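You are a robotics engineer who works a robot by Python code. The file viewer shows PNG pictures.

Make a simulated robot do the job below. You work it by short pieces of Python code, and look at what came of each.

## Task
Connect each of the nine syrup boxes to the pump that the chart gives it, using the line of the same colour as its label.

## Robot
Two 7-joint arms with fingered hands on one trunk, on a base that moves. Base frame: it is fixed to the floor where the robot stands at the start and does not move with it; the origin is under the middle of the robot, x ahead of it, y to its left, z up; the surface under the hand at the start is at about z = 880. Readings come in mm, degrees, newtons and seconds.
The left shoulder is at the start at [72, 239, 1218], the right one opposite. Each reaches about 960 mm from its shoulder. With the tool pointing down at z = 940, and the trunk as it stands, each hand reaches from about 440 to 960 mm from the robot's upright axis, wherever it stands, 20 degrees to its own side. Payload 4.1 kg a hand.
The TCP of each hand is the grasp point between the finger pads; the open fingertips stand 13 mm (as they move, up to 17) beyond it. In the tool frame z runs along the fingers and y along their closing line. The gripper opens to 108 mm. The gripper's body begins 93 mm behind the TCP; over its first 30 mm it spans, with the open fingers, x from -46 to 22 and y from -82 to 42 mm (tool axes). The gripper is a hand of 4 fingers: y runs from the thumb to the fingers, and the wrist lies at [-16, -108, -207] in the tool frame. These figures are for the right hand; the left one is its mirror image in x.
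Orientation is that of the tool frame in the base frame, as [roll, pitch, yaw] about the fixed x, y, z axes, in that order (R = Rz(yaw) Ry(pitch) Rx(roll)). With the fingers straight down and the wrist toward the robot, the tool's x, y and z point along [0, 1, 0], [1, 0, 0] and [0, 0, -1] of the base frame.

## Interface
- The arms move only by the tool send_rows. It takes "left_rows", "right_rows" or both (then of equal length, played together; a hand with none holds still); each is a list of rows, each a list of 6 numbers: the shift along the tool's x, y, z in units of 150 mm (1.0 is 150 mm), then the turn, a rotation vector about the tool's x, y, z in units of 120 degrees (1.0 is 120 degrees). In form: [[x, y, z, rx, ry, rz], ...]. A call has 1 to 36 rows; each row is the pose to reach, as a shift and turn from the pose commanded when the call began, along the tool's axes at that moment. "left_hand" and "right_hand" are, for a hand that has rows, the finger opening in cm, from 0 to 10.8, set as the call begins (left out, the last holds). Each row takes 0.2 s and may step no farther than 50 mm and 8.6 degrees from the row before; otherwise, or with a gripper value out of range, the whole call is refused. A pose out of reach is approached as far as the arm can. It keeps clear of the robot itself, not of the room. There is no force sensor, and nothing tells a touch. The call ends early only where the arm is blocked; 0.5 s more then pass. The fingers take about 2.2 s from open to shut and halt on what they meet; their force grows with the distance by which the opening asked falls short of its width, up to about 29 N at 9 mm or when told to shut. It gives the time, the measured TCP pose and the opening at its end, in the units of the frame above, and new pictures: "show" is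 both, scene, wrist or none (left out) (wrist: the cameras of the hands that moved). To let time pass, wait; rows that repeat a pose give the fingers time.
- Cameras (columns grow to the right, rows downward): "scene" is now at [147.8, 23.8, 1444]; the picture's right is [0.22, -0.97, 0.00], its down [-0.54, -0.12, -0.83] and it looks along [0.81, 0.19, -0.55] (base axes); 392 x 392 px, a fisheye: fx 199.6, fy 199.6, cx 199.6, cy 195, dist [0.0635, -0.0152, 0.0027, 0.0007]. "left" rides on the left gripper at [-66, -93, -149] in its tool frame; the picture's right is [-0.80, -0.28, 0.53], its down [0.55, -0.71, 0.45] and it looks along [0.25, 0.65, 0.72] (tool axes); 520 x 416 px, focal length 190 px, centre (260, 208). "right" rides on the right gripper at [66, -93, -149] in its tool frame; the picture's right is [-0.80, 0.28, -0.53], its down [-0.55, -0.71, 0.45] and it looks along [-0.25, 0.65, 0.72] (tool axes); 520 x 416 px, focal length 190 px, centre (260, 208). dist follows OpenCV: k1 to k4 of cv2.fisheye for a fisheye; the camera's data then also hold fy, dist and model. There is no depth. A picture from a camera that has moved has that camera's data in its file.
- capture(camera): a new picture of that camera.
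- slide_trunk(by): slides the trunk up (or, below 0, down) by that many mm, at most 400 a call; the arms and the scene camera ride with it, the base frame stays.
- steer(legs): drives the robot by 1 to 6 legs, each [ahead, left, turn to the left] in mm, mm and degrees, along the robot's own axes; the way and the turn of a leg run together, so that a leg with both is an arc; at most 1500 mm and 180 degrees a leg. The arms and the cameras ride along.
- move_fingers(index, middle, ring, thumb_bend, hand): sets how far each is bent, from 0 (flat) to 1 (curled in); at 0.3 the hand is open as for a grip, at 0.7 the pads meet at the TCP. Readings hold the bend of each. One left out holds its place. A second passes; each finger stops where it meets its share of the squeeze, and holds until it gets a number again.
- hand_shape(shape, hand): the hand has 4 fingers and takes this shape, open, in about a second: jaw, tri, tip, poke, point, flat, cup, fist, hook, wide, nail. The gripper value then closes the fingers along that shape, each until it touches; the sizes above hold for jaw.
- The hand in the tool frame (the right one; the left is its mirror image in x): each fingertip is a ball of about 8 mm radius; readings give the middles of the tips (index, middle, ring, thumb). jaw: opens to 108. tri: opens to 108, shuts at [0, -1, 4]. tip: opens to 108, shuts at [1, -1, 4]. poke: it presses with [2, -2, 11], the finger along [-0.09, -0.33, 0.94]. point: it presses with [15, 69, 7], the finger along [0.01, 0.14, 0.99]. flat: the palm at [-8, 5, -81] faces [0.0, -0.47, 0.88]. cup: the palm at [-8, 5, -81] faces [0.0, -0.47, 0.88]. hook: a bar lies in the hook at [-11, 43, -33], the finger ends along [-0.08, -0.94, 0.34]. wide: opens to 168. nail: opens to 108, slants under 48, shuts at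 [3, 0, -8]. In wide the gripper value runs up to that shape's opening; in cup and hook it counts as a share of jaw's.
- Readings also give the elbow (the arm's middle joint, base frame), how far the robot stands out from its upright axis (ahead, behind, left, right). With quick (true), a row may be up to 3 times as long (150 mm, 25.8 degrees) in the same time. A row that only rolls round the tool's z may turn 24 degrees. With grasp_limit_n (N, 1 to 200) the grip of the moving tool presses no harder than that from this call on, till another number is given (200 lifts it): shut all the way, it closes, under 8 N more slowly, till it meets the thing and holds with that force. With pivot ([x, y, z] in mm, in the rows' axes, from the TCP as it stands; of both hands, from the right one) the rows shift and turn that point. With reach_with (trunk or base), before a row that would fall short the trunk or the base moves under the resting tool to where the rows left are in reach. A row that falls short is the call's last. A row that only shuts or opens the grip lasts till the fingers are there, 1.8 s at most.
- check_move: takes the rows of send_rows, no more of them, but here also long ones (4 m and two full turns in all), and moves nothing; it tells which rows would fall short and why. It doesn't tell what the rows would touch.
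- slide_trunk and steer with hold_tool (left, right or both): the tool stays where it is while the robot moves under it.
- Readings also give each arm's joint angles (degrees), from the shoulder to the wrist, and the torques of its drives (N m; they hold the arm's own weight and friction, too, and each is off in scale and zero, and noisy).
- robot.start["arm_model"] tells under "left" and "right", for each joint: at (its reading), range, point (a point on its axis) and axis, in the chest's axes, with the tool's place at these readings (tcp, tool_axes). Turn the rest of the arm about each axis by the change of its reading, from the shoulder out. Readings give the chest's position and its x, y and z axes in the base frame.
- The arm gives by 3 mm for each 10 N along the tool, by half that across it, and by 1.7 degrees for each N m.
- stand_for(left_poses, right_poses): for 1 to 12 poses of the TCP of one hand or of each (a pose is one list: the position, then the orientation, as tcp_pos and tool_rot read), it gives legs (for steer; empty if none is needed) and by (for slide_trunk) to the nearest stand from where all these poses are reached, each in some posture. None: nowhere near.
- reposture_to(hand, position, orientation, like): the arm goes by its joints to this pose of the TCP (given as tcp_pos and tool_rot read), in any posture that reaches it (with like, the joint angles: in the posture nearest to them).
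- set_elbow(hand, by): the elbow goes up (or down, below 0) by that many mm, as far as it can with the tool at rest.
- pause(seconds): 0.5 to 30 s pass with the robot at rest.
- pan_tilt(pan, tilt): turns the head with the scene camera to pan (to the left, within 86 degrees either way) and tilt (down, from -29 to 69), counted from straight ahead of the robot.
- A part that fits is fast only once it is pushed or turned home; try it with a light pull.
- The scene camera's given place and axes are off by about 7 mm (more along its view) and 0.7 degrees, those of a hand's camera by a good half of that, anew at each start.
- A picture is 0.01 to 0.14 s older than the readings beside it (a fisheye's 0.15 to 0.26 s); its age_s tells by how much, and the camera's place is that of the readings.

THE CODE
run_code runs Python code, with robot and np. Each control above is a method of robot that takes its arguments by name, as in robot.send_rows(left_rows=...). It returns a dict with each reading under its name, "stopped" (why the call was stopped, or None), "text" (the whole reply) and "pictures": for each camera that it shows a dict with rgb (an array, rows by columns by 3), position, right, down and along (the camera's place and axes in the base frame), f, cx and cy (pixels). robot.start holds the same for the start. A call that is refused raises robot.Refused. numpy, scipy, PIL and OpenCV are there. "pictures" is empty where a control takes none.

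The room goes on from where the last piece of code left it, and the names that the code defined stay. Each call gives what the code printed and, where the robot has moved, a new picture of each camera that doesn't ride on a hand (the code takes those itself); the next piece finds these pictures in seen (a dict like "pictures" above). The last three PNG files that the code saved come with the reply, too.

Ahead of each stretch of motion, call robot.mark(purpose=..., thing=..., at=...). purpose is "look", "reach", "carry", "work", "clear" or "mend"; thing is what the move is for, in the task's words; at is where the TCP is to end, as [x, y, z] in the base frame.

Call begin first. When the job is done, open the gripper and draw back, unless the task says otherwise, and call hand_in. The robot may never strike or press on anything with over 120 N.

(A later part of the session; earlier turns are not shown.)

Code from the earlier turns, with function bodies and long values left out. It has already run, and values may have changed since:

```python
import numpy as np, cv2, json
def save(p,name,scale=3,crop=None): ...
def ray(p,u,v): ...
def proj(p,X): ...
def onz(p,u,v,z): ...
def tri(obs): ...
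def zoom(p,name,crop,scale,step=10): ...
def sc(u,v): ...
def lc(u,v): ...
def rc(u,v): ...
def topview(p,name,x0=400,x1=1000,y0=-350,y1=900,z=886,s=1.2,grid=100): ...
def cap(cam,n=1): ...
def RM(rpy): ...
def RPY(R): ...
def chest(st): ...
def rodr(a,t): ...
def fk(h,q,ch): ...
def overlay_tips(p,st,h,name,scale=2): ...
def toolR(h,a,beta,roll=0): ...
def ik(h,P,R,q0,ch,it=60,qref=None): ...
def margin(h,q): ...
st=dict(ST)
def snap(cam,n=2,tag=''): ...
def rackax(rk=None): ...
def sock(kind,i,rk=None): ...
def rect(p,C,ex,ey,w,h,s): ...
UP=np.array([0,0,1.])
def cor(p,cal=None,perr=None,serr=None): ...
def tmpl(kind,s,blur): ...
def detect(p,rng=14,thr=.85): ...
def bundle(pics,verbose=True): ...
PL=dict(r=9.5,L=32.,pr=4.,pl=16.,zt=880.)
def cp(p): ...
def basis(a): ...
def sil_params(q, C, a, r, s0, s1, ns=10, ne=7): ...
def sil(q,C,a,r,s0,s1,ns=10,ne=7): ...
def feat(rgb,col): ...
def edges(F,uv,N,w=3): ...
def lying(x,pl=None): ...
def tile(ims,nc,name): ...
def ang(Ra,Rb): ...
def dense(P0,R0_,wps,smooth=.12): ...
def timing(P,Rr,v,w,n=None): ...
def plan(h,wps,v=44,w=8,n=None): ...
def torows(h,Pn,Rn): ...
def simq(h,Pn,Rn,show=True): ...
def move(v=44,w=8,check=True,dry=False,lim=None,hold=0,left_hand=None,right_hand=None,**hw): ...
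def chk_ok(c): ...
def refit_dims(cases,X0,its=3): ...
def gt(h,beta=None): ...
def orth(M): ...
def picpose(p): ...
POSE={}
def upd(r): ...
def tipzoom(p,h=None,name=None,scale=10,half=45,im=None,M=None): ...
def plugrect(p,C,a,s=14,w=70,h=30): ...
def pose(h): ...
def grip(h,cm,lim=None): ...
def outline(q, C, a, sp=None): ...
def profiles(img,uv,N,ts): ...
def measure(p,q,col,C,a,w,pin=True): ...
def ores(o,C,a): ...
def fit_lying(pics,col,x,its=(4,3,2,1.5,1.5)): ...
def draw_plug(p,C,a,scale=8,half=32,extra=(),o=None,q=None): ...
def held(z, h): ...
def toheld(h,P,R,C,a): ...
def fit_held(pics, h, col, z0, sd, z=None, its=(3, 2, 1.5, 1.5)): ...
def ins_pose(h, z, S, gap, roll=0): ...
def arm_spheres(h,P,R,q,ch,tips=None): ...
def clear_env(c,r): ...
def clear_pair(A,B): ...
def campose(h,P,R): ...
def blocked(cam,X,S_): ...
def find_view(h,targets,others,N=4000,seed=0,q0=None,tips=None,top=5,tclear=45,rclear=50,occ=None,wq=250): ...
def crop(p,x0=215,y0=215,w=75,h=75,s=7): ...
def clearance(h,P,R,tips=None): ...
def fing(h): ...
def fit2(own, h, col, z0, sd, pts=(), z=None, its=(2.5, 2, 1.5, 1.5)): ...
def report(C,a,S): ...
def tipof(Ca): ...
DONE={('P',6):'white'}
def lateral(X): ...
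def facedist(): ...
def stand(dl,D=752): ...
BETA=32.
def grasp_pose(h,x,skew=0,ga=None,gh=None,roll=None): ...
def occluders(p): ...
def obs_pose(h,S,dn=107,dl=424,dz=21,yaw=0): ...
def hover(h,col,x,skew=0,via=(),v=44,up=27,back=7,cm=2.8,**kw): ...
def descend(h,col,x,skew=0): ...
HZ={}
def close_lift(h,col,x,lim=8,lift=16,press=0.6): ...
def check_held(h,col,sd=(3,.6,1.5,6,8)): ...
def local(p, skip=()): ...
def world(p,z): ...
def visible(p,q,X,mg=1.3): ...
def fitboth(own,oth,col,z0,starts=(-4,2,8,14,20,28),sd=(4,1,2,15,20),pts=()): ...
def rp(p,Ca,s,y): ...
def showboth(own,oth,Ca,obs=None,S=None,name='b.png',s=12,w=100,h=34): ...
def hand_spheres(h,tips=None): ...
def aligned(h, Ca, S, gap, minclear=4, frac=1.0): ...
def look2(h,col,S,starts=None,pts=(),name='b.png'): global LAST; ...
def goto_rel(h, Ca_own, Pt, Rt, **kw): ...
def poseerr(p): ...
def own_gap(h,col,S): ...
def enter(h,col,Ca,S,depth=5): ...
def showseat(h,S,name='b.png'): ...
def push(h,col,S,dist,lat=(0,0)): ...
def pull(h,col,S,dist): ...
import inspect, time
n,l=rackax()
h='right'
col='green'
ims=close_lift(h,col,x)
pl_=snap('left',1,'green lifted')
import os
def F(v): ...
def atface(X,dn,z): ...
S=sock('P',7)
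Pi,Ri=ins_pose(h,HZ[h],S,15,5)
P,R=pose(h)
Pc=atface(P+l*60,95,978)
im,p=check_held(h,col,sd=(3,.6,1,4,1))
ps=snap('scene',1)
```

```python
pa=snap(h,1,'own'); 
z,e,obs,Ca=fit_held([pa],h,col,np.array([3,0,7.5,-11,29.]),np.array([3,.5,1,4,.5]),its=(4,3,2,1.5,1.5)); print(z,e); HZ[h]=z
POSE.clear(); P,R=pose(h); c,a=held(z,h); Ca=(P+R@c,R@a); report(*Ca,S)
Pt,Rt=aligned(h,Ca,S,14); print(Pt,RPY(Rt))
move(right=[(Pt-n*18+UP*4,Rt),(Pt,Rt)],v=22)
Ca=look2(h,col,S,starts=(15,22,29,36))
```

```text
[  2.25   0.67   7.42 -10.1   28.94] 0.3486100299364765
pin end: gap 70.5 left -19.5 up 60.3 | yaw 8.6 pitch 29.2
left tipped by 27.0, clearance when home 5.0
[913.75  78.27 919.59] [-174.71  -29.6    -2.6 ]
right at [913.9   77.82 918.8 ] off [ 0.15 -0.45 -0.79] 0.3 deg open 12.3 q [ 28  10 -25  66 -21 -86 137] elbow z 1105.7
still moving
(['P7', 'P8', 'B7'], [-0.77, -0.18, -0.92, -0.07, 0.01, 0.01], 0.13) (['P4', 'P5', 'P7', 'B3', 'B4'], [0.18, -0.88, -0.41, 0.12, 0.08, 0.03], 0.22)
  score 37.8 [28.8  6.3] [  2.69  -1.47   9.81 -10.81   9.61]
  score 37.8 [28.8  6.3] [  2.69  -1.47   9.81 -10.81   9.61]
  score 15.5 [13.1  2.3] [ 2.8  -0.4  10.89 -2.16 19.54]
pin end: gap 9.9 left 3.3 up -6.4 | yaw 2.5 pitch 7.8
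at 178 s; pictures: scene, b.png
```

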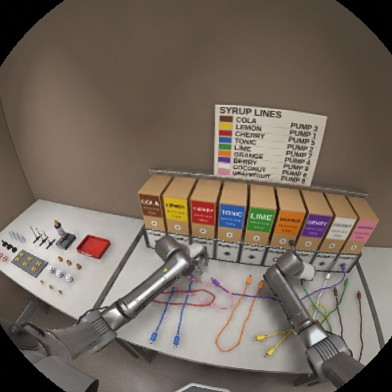

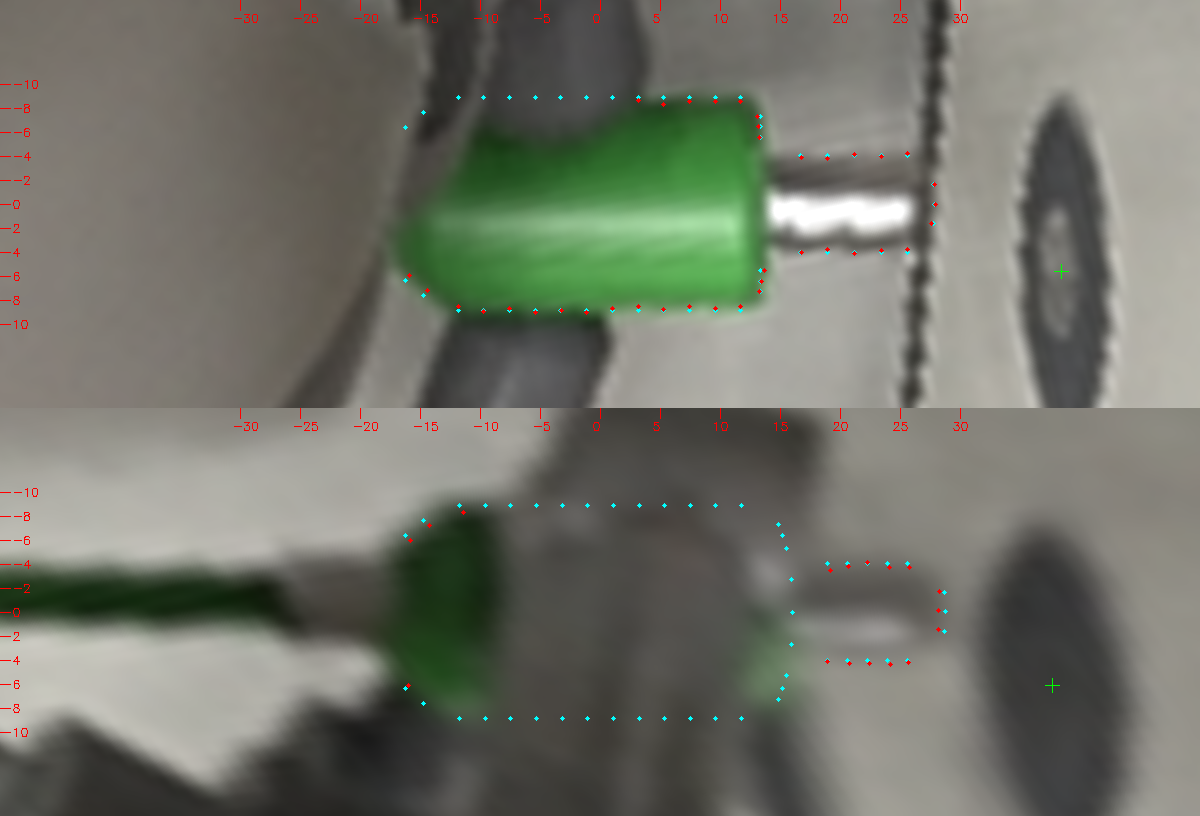

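```python
POSE[h]=poseerr(LAST[0]); Pt,Rt=aligned(h,Ca,S,6); print(Pt,RPY(Rt),clearance(h,Pt,Rt))
move(right=[(Pt,Rt)],v=6,w=4)
Ca=look2(h,col,S,starts=(5,10,16))
```

```text
left tipped by 9.0, clearance when home 4.9
[918.64  77.22 925.23] [-174.24  -30.51   -5.35] (np.float64(26.5), np.float64(43.7))
right at [917.41  78.71 924.43] off [-1.23  1.48 -0.79] 0.2 deg open 14.0 q [ 29  10 -24  66 -22 -87 139] elbow z 1105.1
still moving
(['P8', 'B7'], [-0.47, -0.04, 0.19, 0.16, 0.01, -0.02], 0.14) (['P4', 'P5', 'P7', 'B3', 'B4'], [0.17, -0.85, -0.41, 0.13, 0.08, 0.01], 0.25)
  score 37.3 [28.4  4.6] [ 2.32 -1.03  8.58 -7.86  0.6 ]
  score 36.2 [26.7  4.8] [  2.54  -1.92   9.8  -12.07   8.78]
  score 36.2 [26.7  4.8] [  2.54  -1.92   9.8  -12.07   8.78]
pin end: gap 6.7 left -0.2 up -6.3 | yaw -2.0 pitch 0.0
at 188 s; pictures: scene, b.png
```

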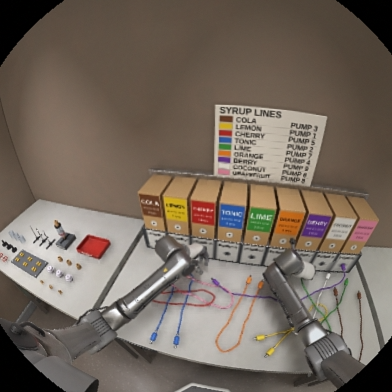

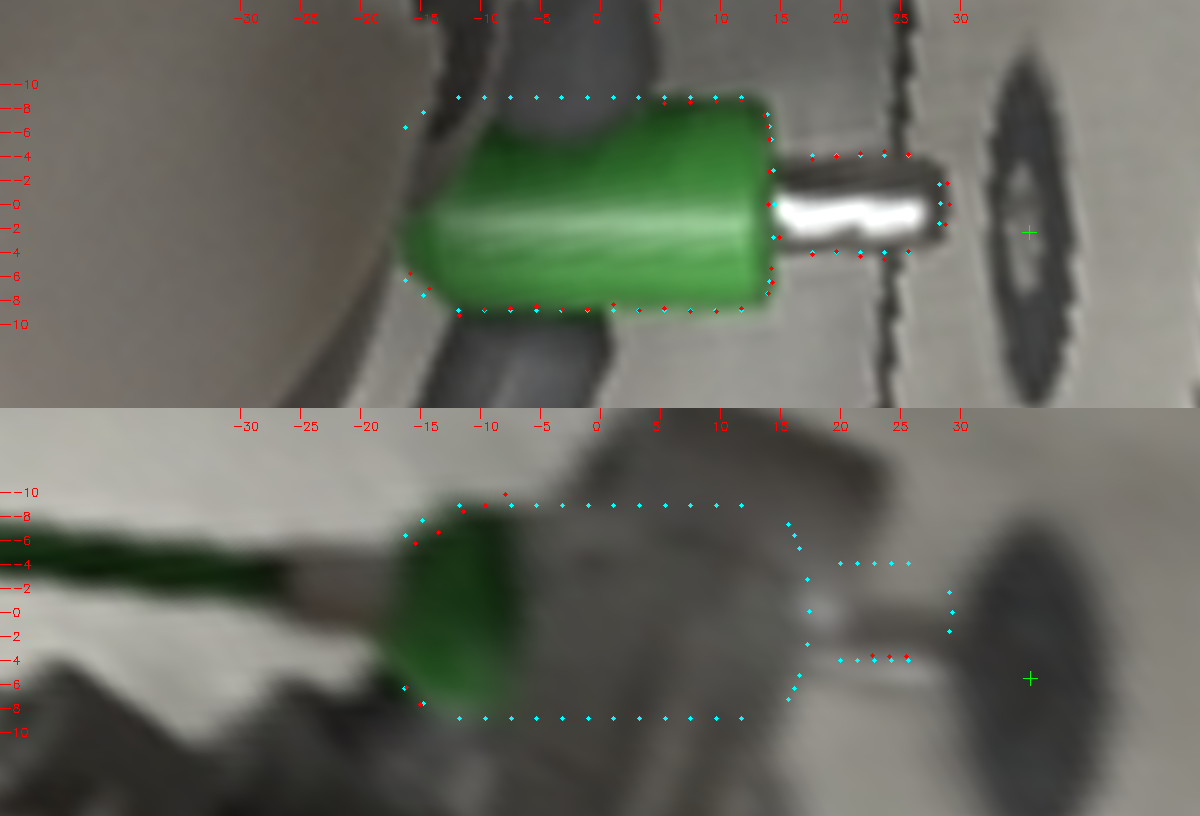

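```python
pa2,pb=LAST
Ca,obs=fitboth(pa2,pb,col,np.array([2.6,-1.5,9.8,-11,9.5]),starts=(9.5,)); report(*Ca,S); showboth(pa2,pb,Ca,obs,S,'b.png')
```

```text
  score 36.3 [26.7  4.8] [  2.54  -1.92   9.8  -12.07   8.77]
pin end: gap 6.6 left 2.2 up -1.0 | yaw 1.5 pitch 8.3
at 188 s; pictures: b.png
```

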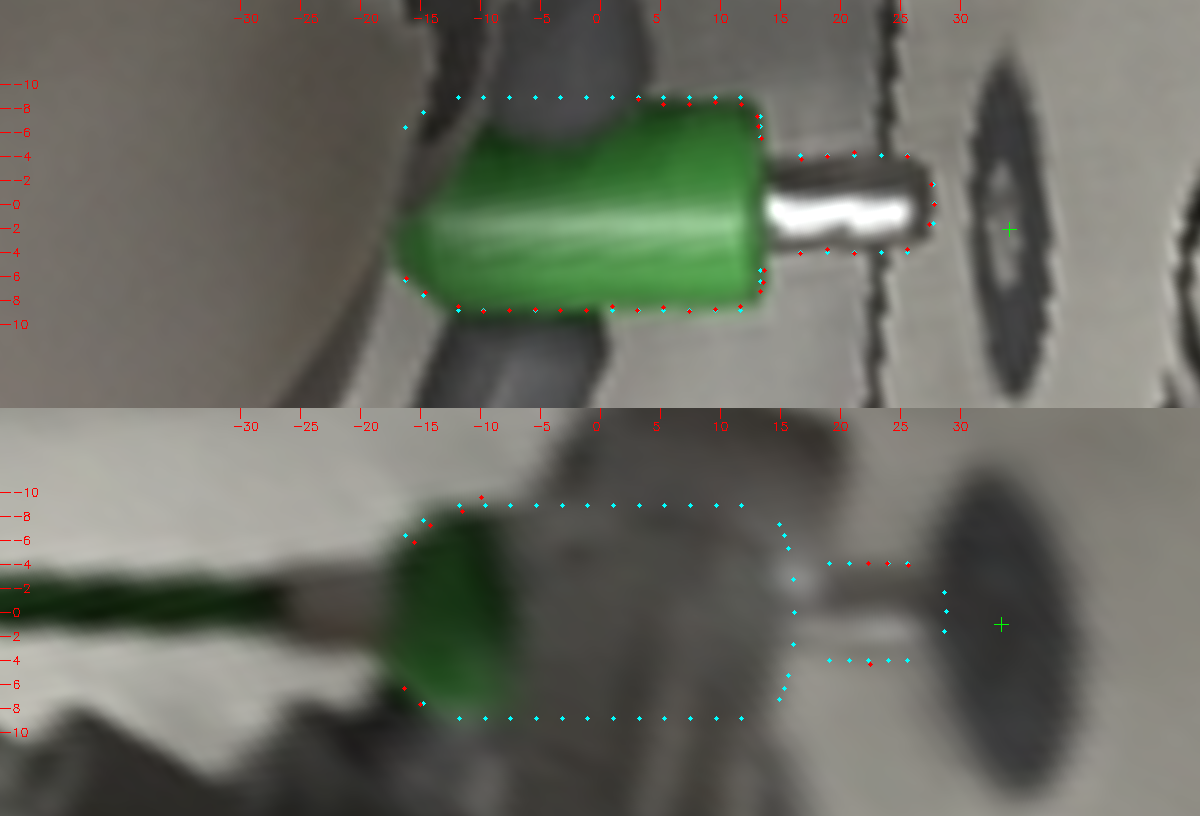

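```python
src=inspect.getsource(outline)
src=src.replace("        sp=np.array(sp)\n","        if q.get('line'):\n            for sg in(-1,1):\n                for s in(-29.,-31.5,-34.,-36.5): sp.append((6,s,2.5,sg*np.pi/2,0))\n        sp=np.array(sp)\n").replace("np.isin(k,(0,2,3))","np.isin(k,(0,2,3,6))").replace("(k==3)[:,None]","np.isin(k,(3,6))[:,None]")
import linecache
def defsrc(src,name):
    fn='<def %s %d>'%(name,len(linecache.cache)); linecache.cache[fn]=(len(src),None,src.splitlines(True),fn); exec(compile(src,fn,'exec'),globals())
defsrc(src,'outline')
src=inspect.getsource(fitboth).replace("qs=[cp(own),cp(oth)];","qs=[cp(own),dict(cp(oth),line=True)];"); defsrc(src,'fitboth')
Ca,obs=fitboth(pa2,pb,col,np.array([2.6,-1.5,9.8,-11,9.5]),starts=(0,5,9.5,14,20)); report(*Ca,S); showboth(pa2,pb,Ca,obs,S,'a.png')
def enter(h,col,Ca,S,depth=5.5):
    n,l=rackax(); P,R=poseerr(LAST[0]); POSE[h]=(P,R); T=tipof(Ca); g=float((S-T)@n); Lg=27.65+HZ[h][0]+2.7; G=T-Ca[1]*Lg
    tilt=Ca[1]-n*(Ca[1]@n); aim=S+tilt*2.
    P1=P+(aim-n*1.5-tilt*2-T); P2=P+(aim+n*1.8-T); P4=P+(S+n*(depth-Lg)-G); P3=(P2+P4)/2
    Pn=([P+(P1-P)*.6+n*0] if g>5 else [])+[P1,P2]+([P2+(P4-P2)*.3,P2+(P4-P2)*.65] if np.linalg.norm(tilt)>.08 else [])+[P4]
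    upd(robot.send_rows(**{h+'_rows':torows(h,Pn,[R]*len(Pn))}))
    Pm,Rm=pose(h); z0=HZ[h].copy(); c,a=held(z0,h); Gt=c-a*(z0[0]+2.7); a2=Rm.T@n; HZ[h]=toheld(h,Pm,Rm,Pm+Rm@(Gt+a2*(z0[0]+2.7)),n)
    g,z,p=own_gap(h,col,S); print('entered: body to face %.1f (free would be %.1f), slip %.1f, hand off'%(g,PL['pl']-depth,z[0]-HZ[h][0]),pose(h)[0]-P4,fing(h),'z',z); return g,p
robot.mark(purpose='work',thing='green plug into pump 7',at=F(S-n*20))
g,p=enter(h,col,Ca,S)
showseat(h,S,'b.png')
```

```text
score 43.7 [26.8  8.5] [  2.56  -1.83   9.65 -12.34   9.21]
  score 43.7 [26.8  8.5] [  2.56  -1.83   9.65 -12.34   9.21]
  score 43.7 [26.8  8.5] [  2.56  -1.82   9.65 -12.34   9.21]
pin end: gap 6.6 left 2.2 up -0.9 | yaw 1.7 pitch 8.8
entered: body to face 12.5 (free would be 8.9), slip -2.4, hand off [-1.23 -0.46 -0.77] t 190.8 open 12.9 idx [2.0, 13.7, -7.3] th [0.4, -14.0, -10.0] mid z -59.0 z [ 0.27 -1.56  8.71 -9.6   0.44]
at 191 s; pictures: scene, a.png, b.png
```

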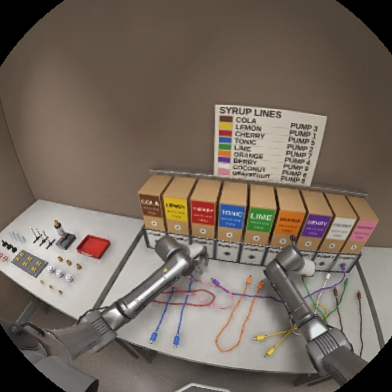

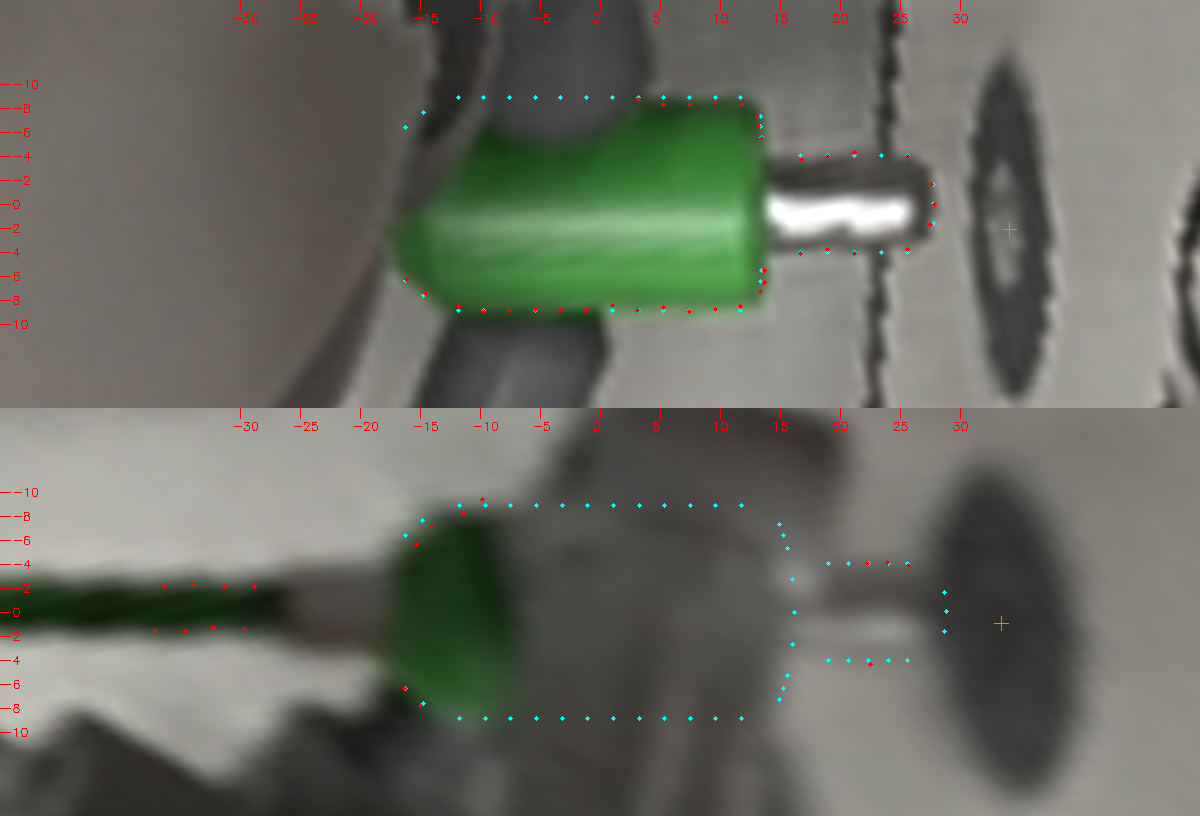

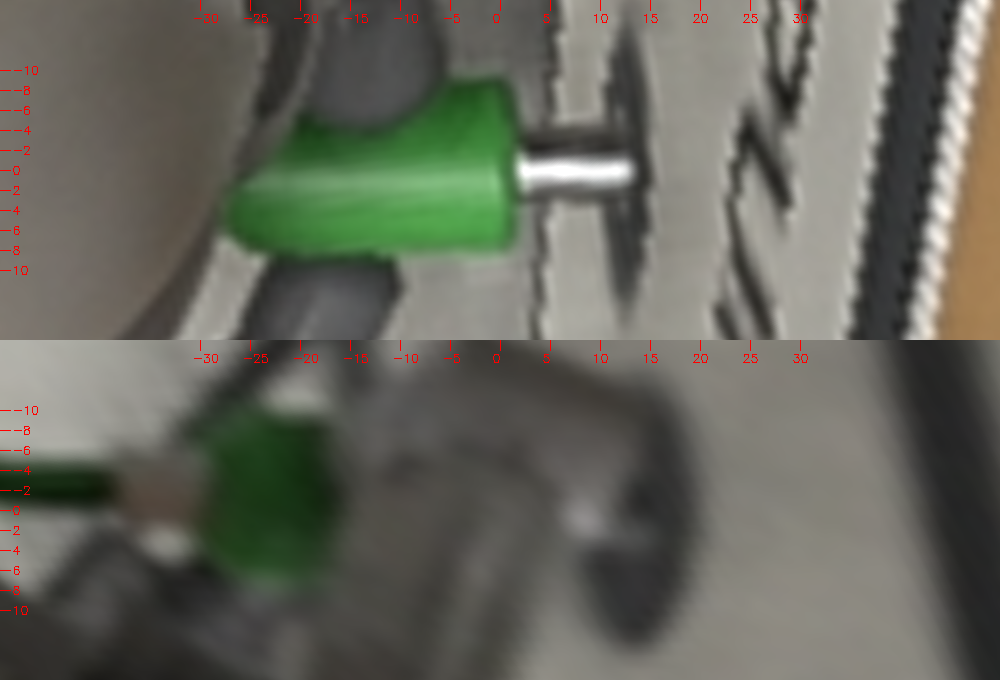

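```python
def push(h,col,S,dist,lat=(0,0),yaw=0,force=20):
    n,l=rackax(); P,R=pose(h); D=n*dist+l*lat[0]+UP*lat[1]; G=P+R@(-2.7*gt(h)[0]+8.5*gt(h)[1])
    k=max(2,int(np.ceil(dist/3.5))); f=np.linspace(0,1,k+1)[1:]; Pn=[];Rn=[]
    for x in f:
        Y=rodr(UP,np.radians(yaw*np.clip((x-.3)/.5,0,1))); Pn.append(G+Y@(P-G)+n*dist*x+(D-n*dist)*min(1,2.5*x)); Rn.append(Y@R)
    upd(robot.send_rows(**{h+'_rows':torows(h,Pn,Rn),h+'_hand':0,'grasp_limit_n':force}))
    if yaw:
        Pm,Rm=pose(h); HZ[h][3:]=toheld(h,Pm,Rm,Pm,n)[3:]
    g,z,p=own_gap(h,col,S); short=float((Pn[-1]-pose(h)[0])@n)
    print('pushed: body to face %.1f slip %.1f arm short %.1f j6 %.2f clear %.1f'%(g,z[0]-HZ[h][0],short,st[h+'_joint torques'][5],clearance(h,*pose(h))[0]),fing(h),'z',z); return g,short,p
HZ[h][0]=0.5
g,short,p=push(h,col,S,11.8+4.0,(0,1.0),yaw=6)
showseat(h,S,'b.png')
```

```text
pushed: body to face 1.3 slip -1.1 arm short 3.7 j6 2.72 clear 9.1 t 192.2 open 11.8 idx [3.4, 11.4, -8.6] th [0.4, -14.0, -10.0] mid z -63.5 z [-0.55 -1.53  8.81 -4.08  0.84]
at 192 s; pictures: scene, b.png
```

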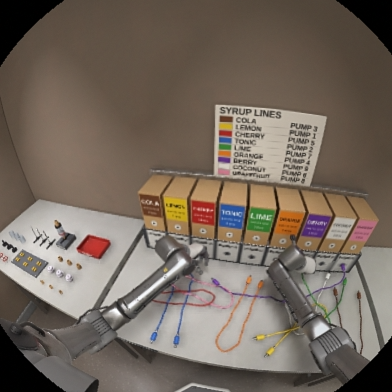

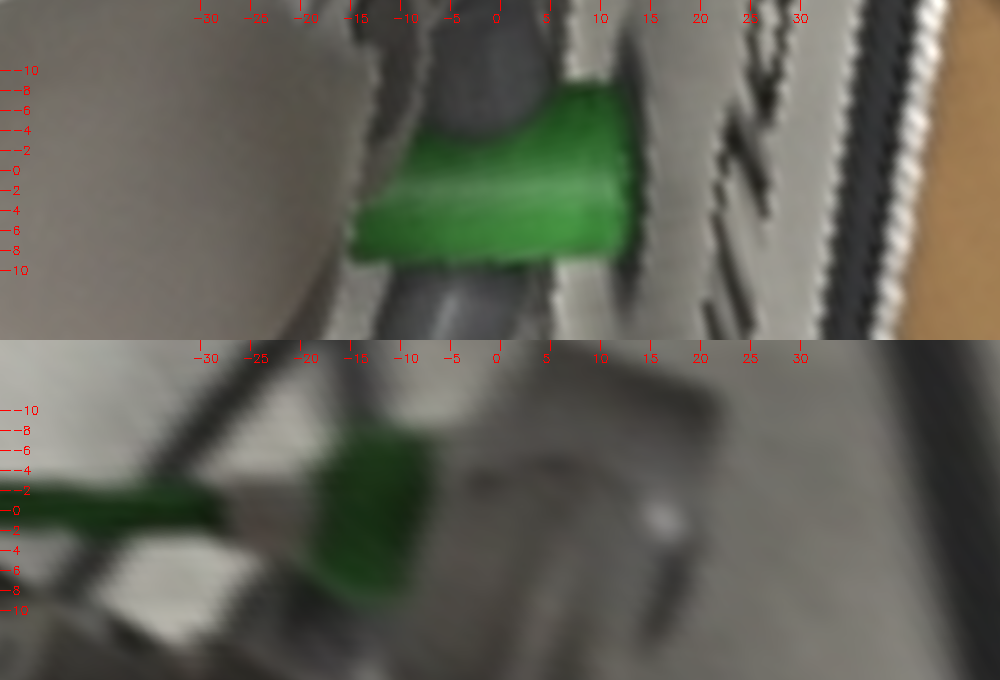

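```python
g,p=pull(h,col,S,short+3.8)
showseat(h,S,'b.png')
ps=snap('scene',1); pl_=snap('left',1); print(local(pl_)); save(pl_,'a.png',2); topview(cp(ps),'c.png')
```

```text
pulled: body to face 0.7 hand moved -0.7 j6 -0.27
(['P4', 'P5', 'B3', 'B4'], [0.15, 0.02, 0.36, -0.03, 0.02, -0.01], 0.05)
at 193 s; pictures: scene, b.png, a.png, c.png
```

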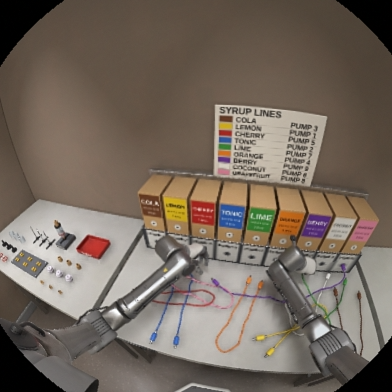

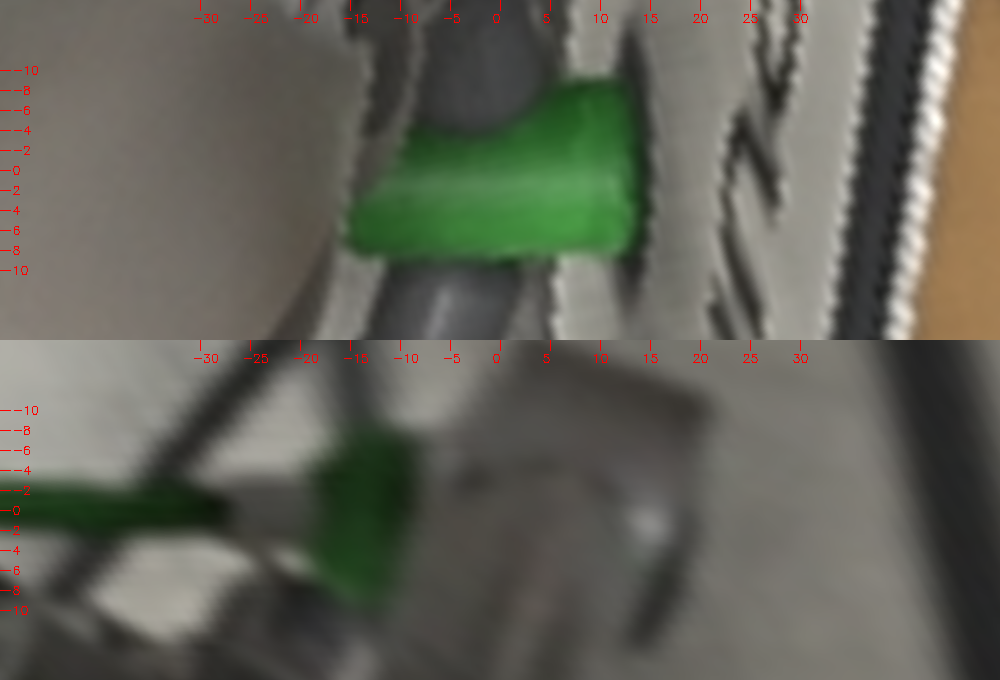

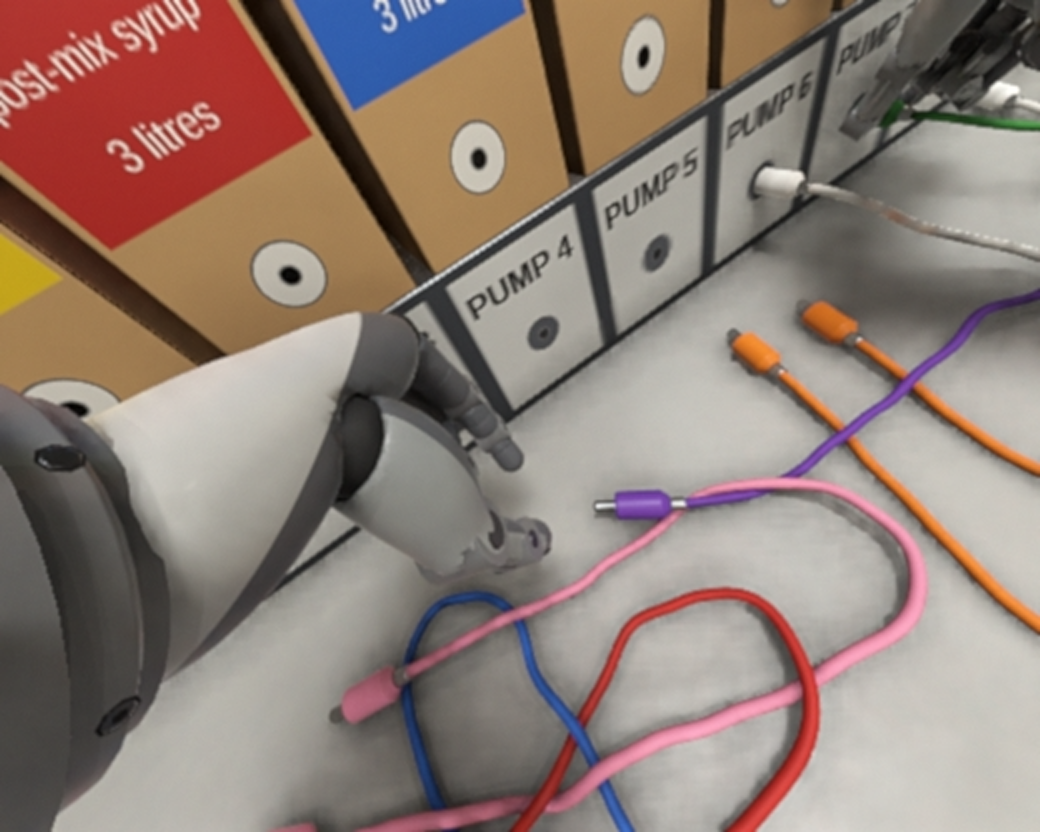

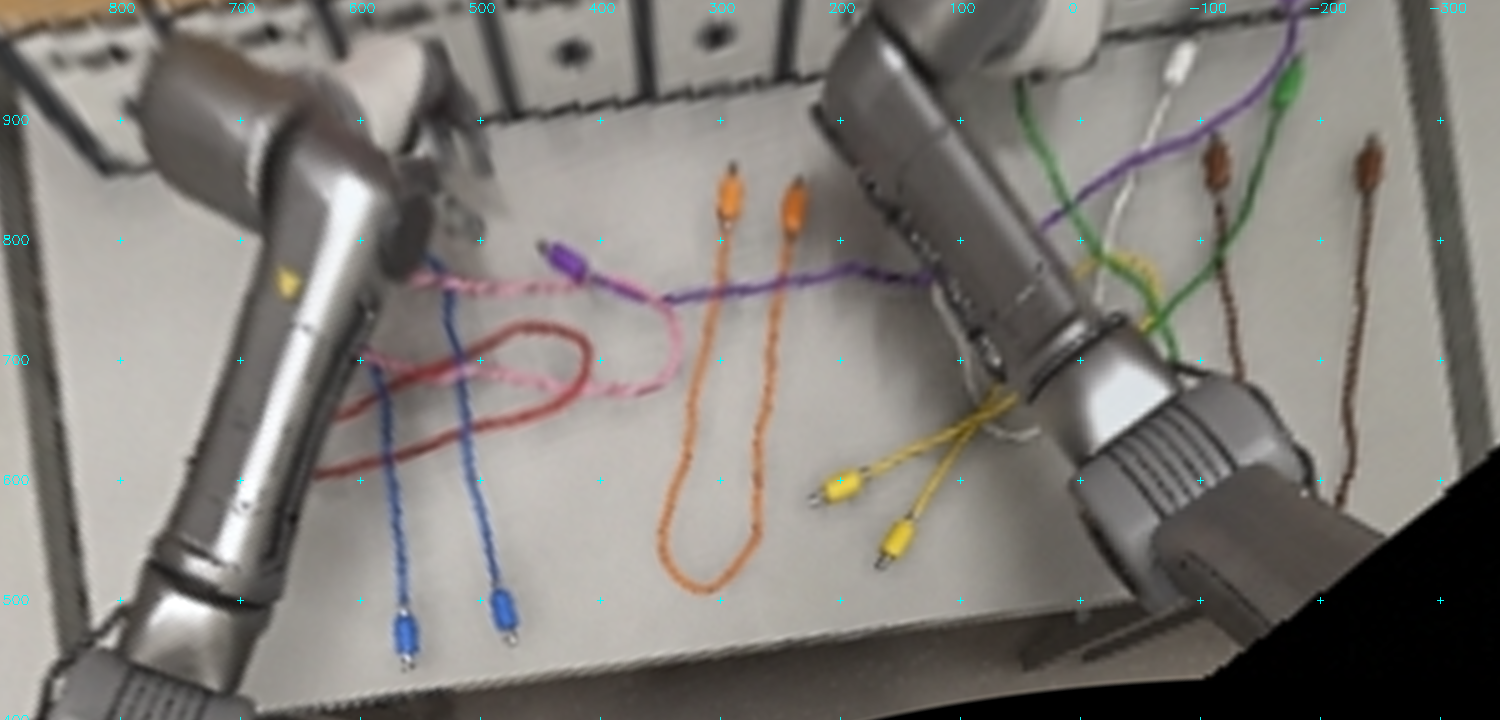

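```python
DONE[('P',7)]='green'
a_=onz(cp(pl_),320,252.5,889); b_=onz(cp(pl_),300,253,889); print(a_,b_)
xp,e,obs=fit_lying([pl_],'purple',[a_[0],a_[1],np.degrees(np.arctan2(*(b_-a_)[1::-1]))]); print(xp,e,lateral(xp))
tile([draw_plug(pl_,*lying(xp),8,45,o=obs[0])],1,'a.png')
ch=chest(st); S=sock('B',7)
Po,Ro=obs_pose('left',S); ql,e,er,pts=ik('left',Po,Ro,np.array(st['left_joint angles']),ch); print('left',ql.round(),e,er,margin('left',ql).min(),campose('left',Po,Ro)['position']-S)
AL=arm_spheres('left',Po,Ro,ql,ch)
q0=np.array(st['right_joint angles'])
Pg,Rg=grasp_pose('right',xp,0)
for dz in (0,30,100):
    q,e,er,pts=ik('right',Pg+UP*dz,Rg,q0,ch); print('grasp',dz,q.round(),e.round(1),er.round(1),'elbow',pts[3].round(),'to left arm',clear_pair(arm_spheres('right',Pg+UP*dz,Rg,q,ch),AL))
for beta in (32,45,53):
  for roll in (60,90,110):
    R_=toolR('right',n,beta,roll); P_=S-n*16-R_@np.array([1,0,-9.])
    q,e,er,pts=ik('right',P_,R_,q0,ch); print(beta,roll,RPY(R_).round(),q.round(),e.round(1),er.round(1),'elbow',pts[3].round(),clearance('right',P_,R_))
```

```text
[779.49 427.52 889.  ] [792.29 448.37 889.  ]
[780.55 428.3   58.57] 0.27411689611744605 (67.70381910143892, 619.5568424290176)
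left [ 34.  40. -41. 111.  37. -66.  49.] 2.3437142008433856e-13 2.465750339936233e-14 32.673192192301286 [-263.09  393.93  178.78]
grasp 0 [ 20.  -2. -50.  69. -31. -61. 117.] 0.0 0.0 elbow [ 413.  117. 1071.] to left arm 74.94214415868127
grasp 30 [ 21.  -1. -50.  75. -28. -66. 114.] 0.0 0.0 elbow [ 417.  112. 1072.] to left arm 64.12935434352812
grasp 100 [ 23.  -0. -49.  86. -24. -76. 108.] 0.0 0.0 elbow [ 431.  110. 1077.] to left arm 54.1740294882831
32 60 [-116.  -15.  -21.] [ 29.  19.   2.  88.  33. -89. 124.] 0.0 0.0 elbow [ 508.  -23. 1126.] (np.float64(5.4), np.float64(148.0))
32 90 [-90.   0. -24.] [ 27.  29.   1.  79.  71. -75. 125.] 0.0 0.0 elbow [ 499.  -87. 1143.] (np.float64(5.4), np.float64(131.4))
32 110 [-73.  10. -23.] [ 28.  29.   4.  67.  92. -74. 116.] 0.0 0.0 elbow [ 506.  -88. 1149.] (np.float64(5.4), np.float64(109.7))
45 60 [-112.  -21.  -33.] [ 28.   4.  13.  92.  14. -85. 122.] 0.0 0.0 elbow [ 483.   59. 1099.] (np.float64(5.5), np.float64(147.6))
45 90 [-90.   0. -37.] [ 25.  13.  16.  88.  48. -80. 131.] 0.0 0.0 elbow [ 477.    0. 1100.] (np.float64(5.5), np.float64(131.4))
45 110 [-76.  14. -36.] [ 23.  18.  15.  81.  73. -73. 132.] 0.0 0.0 elbow [ 471.  -38. 1105.] (np.float64(5.5), np.float64(114.7))
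53 60 [-109.  -24.  -41.] [ 26.  -1.  15.  94.   6. -79. 125.] 0.0 0.0 elbow [ 466.   90. 1092.] (np.float64(5.6), np.float64(147.2))
53 90 [-90.   0. -45.] [ 26.   4.  23.  91.  36. -81. 132.] 0.0 0.0 elbow [ 469.   55. 1092.] (np.float64(5.6), np.float64(131.4))
53 110 [-78.  16. -44.] [ 24.   8.  24.  86.  57. -77. 137.] 0.0 0.0 elbow [ 464.   22. 1090.] (np.float64(5.6), np.float64(118.2))
at 193 s; pictures: a.png
```

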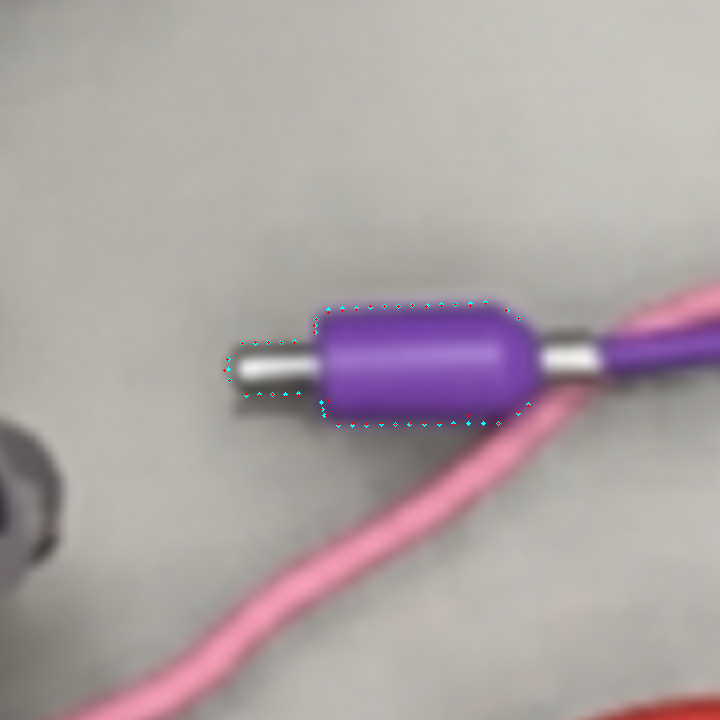

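```python
C,a=lying(xp); lf=np.array([-a[1],a[0],0]); q=cp(pl_); uc=proj(q,C)
for (u,v) in [(560,405),(450,487),(330,570),(240,650),(130,715)]:
    X=onz(q,round(uc[0])-45+u/8-.5,round(uc[1])-45+v/8-.5,882.8); print(np.round([(X-C)@a,(X-C)@lf],1))
x=xp; h='right'; col='purple'
P,R=pose(h); Pg,Rg=grasp_pose(h,x,0)
P1=P-n*20+UP*28; P2=atface(P+l*25,95,985); P3=np.r_[(Pg+a*12)[:2]-l[:2]*60,965]
via=[(P1,R),(P2,toolR(h,lying([0,0,12])[1],BETA,0)),(P3,Rg)]
move(right=via+[(Pg+UP*27+a*13,Rg)],left=[(Po,Ro)],dry=True)
```

```text
[-27.5   4.4]
[-10.7  16.9]
[ 7.3 29.3]
[20.6 41. ]
[36.6 50.6]
12 rows every row is in reach
left fingertips at the last pose, as now bent (base frame): [[813.0, 485.0, 1076.0], [788.0, 511.0, 1126.0], [787.0, 531.0, 1130.0], [767.0, 492.0, 1075.0]]
right fingertips at the last pose, as now bent (base frame): [[793.0, 431.0, 918.0], [760.0, 404.0, 958.0], [748.0, 389.0, 956.0], [770.0, 442.0, 918.0]]
0 [925.2   78.29 948.45] [ 27.7    8.   -18.28  69.4  -25.55 -83.93 128.69] 0 0 elbow [ 484.16   52.94 1100.22]
3 [844.97 147.71 981.17] [ 14.43   0.2  -19.17  90.59 -37.36 -81.83 109.44] 0 0 elbow [ 392.77   82.21 1059.83]
6 [816.45 273.73 972.27] [ 14.     0.31 -32.14  91.54 -32.08 -76.25 104.4 ] 0 0 elbow [ 386.02   86.51 1058.15]
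9 [790.95 394.99 946.84] [ 18.94  -0.05 -44.66  83.77 -26.47 -69.05 105.58] 0 0 elbow [ 410.65  100.57 1067.85]
11 [785.76 436.83 906.6 ] [ 21.93  -2.96 -49.38  71.79 -28.85 -64.56 114.87] 0 0 elbow [ 421.03  125.26 1076.04]
0 [789.78 486.15 967.44] [ 20.94  21.76 -29.03  98.99  26.53 -63.56  28.24] 0 0 elbow [ 363.5   663.69 1098.62]
3 [ 790.75  486.77 1000.19] [ 23.88  26.8  -32.44 103.06  29.08 -65.14  34.29] 0 0 elbow [ 376.66  692.84 1118.76]
6 [ 791.72  487.4  1032.93] [ 27.31  31.69 -35.53 106.7   31.92 -66.34  39.92] 0 0 elbow [ 391.19  719.71 1143.07]
9 [ 792.69  488.03 1065.68] [ 31.26  36.57 -38.58 109.93  35.1  -66.98  45.27] 0 0 elbow [ 406.38  744.69 1172.01]
11 [ 793.12  488.32 1080.42] [ 33.66  39.46 -40.86 111.3   36.8  -66.43  48.36] 0 0 elbow [ 414.16  758.39 1190.36]
at 193 s; pictures: scene
```

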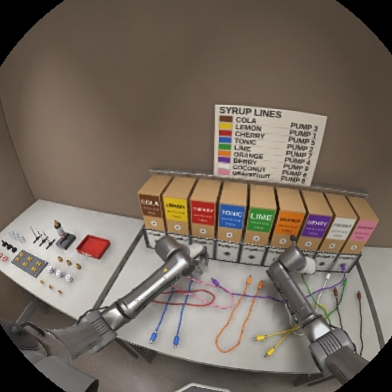

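```python
def both_clear(v=44,w=8,**hw):
    pl={h:plan(h,wps,v,w) for h,wps in hw.items()}; N=max(len(p[0]) for p in pl.values())
    pl={h:(p if len(p[0])==N else plan(h,hw[h],v,w,N)) for h,p in pl.items()}
    for h in ('left','right'):
        if h not in pl: pl[h]=([pose(h)[0]]*N,[pose(h)[1]]*N)
    ch=chest(st); q={h:np.array(st[h+'_joint angles']) for h in pl}; out=[]; n,l=rackax()
    plugs=np.array([sock(*k)-n*t for k in DONE for t in (8,20,32,41)]); pr=np.tile([9,9,6,4],len(DONE))
    for k in range(N):
        A={}
        for h in pl: q[h]=ik(h,pl[h][0][k],pl[h][1][k],q[h],ch,it=14)[0]; A[h]=arm_spheres(h,pl[h][0][k],pl[h][1][k],q[h],ch)
        c=np.vstack([A[h][0] for h in hw]); r=np.concatenate([A[h][1] for h in hw]); ra,ta=clear_env(c,r)
        out.append([clear_pair(A['left'],A['right']),ra.min(),ta.min(),clear_pair((c,r),(plugs,pr))])
    print('arms, rack, table, plugs:',np.round(out).astype(int).T.tolist()); return np.array(out)
o=both_clear(right=via+[(Pg+UP*27-a*7,Rg)],left=[(Po,Ro)],v=38)
assert o[:,0].min()>25
robot.mark(purpose='clear',thing='green line, pump 7',at=F(P1))
grip('right',3.2)
robot.mark(purpose='reach',thing='purple line, plug for the berry box',at=F(Pg))
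x,im,p=hover(h,col,x,0,via=via,v=38,cm=3.2,left=[(Po,Ro)])
tile([im],1,'a.png'); save(p,'b.png',2)
```

```text
arms, rack, table, plugs: [[236, 223, 209, 189, 170, 153, 137, 123, 111, 100, 90, 76, 70, 71], [22, 49, 55, 55, 55, 54, 54, 54, 53, 53, 53, 53, 52, 52], [65, 83, 92, 102, 101, 99, 96, 94, 91, 89, 85, 64, 37, 27], [4, 27, 55, 75, 72, 65, 69, 81, 104, 134, 155, 170, 185, 191]]
right opening 33.4 tips [[1.5, 23.8, -7.8], [-9.4, -4.2, -51.9], [-27.3, -7.6, -60.2], [-0.1, -25.4, -8.8]] t 194.7
right at [774.95 420.25 907.94] off [-0.38  0.48  1.34] 0.2 deg open 33.4 q [ 25   5 -58  78 -22 -70 122] elbow z 1081.4
left at [ 794.28  489.49 1077.71] off [ 1.16  1.18 -2.7 ] 0.2 deg open 27.4 q [ 27  23 -24 110  30 -80  32] elbow z 1122.5
plug [779.25 427.77  59.02] rms 0.30 moved [-1.3  -0.53  0.46]
at 198 s; pictures: scene, a.png, b.png
```

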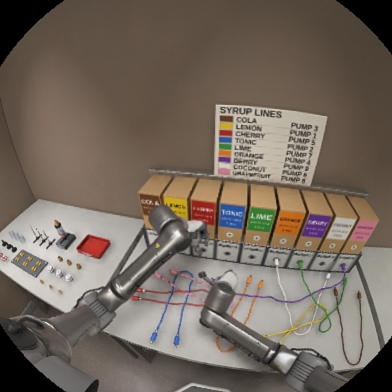

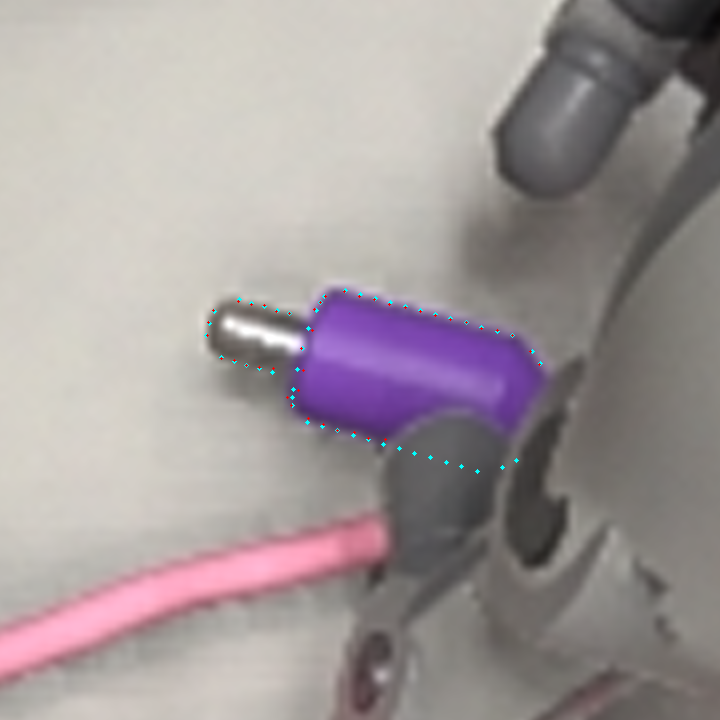

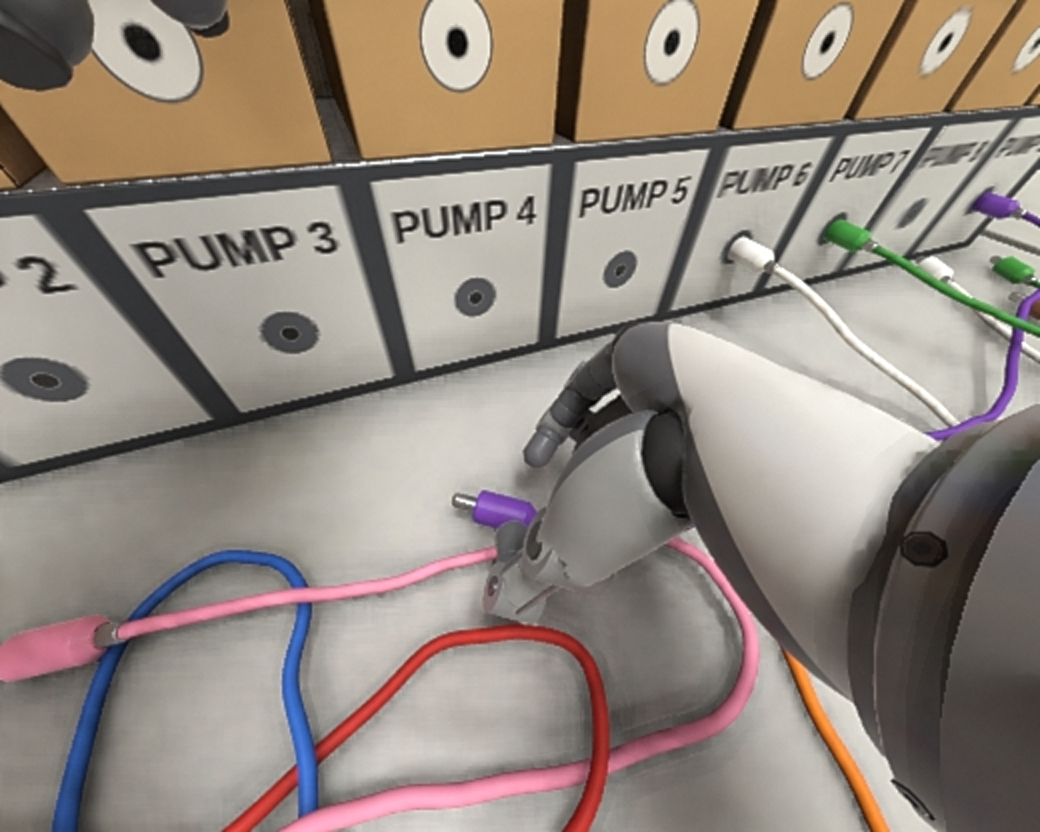

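```python
x,im1,p=descend(h,col,x,0)
z=toheld(h,*pose(h),*lying(x))
tile([im1],1,'b.png')
assert abs(z[1])<3.5 and abs(z[0]-3)<3 and z[2]>5.5
ims=close_lift(h,col,x)
tile(ims,2,'a.png')
```

```text
right at [776.86 426.27 881.85] off [-0.85  1.07  2.25] 0.2 deg open 33.4 q [ 25   3 -59  72 -24 -65 124] elbow z 1079.4
plug [779.72 428.84  60.5 ] rms 0.35 in tool [ 3.69  1.1   7.35 -1.58 -0.08]
[776.47 426.63 881.63] t 201.7 open 12.2 idx [2.7, 7.8, -6.4] th [0.5, -18.9, -9.5] mid z -59.8
lay [ 3.58  1.62  7.57 -1.55 -0.11] gripped [ 3.07  0.73  5.71 -7.96 -0.19] 0.44
right at [778.64 424.83 895.06] off [ 2.17 -1.81 -2.57] 0.2 deg open 1.1 q [ 25   4 -59  75 -23 -67 123] elbow z 1081.3
t 203.1 open 1.1 idx [3.3, 1.8, -9.4] th [0.5, -14.4, -9.5] mid z -63.4
lifted [ 0.64  1.21  7.63 -7.3  -0.13] 0.54
at 203 s; pictures: scene, b.png, a.png
```

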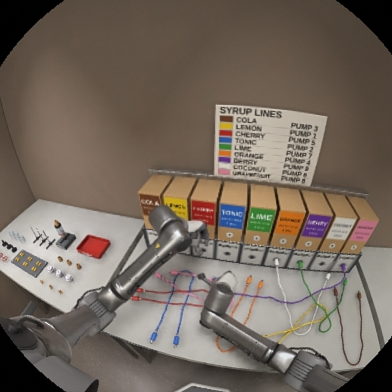

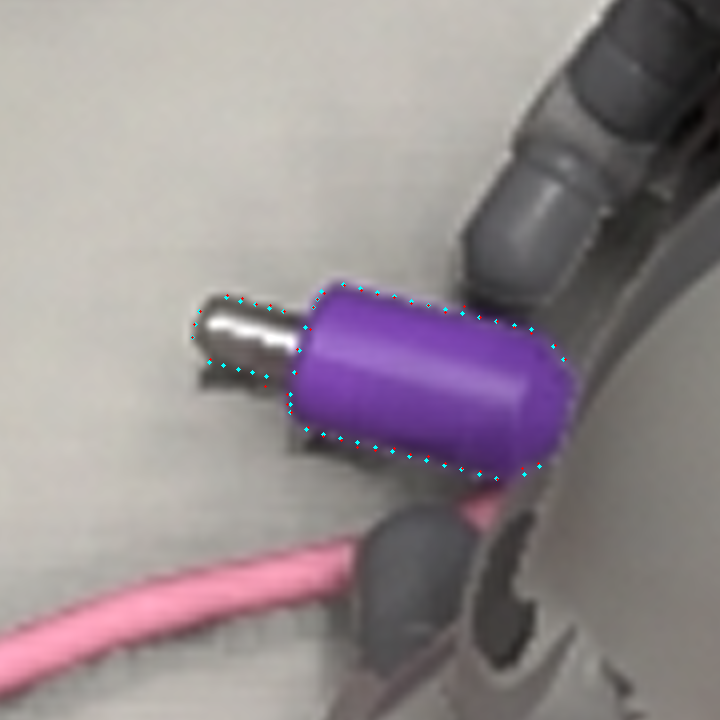

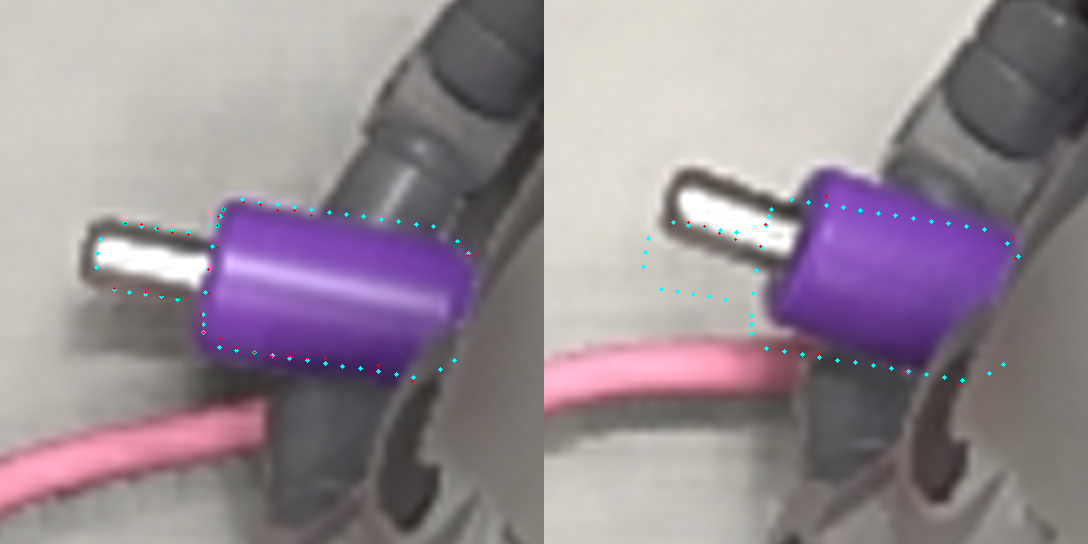

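```python
p=snap(h,1,'cradle'); pl_=snap('left',1,'cradle')
tile([crop(p,200,205,100,100,8)],1,'a.png'); save(pl_,'b.png',2); print(fing(h),pose(h)[0])
z,e,obs,Ca=fit_held([p],h,col,np.array([0,0,18,0,10.]),np.array([4,1.5,5,10,10]),its=(6,4,3,2,1.5)); print(z,e)
tile([draw_plug(p,*Ca,8,45,o=obs[0],q=obs[0]['q'])],1,'c.png')
```

```text
t 203.1 open 1.1 idx [3.3, 1.8, -9.4] th [0.5, -14.4, -9.5] mid z -63.4 [778.64 424.83 895.06]
[-3.49 -3.19 18.78 -1.79  9.62] 0.2698538735251675
at 203 s; pictures: a.png, b.png, c.png
```

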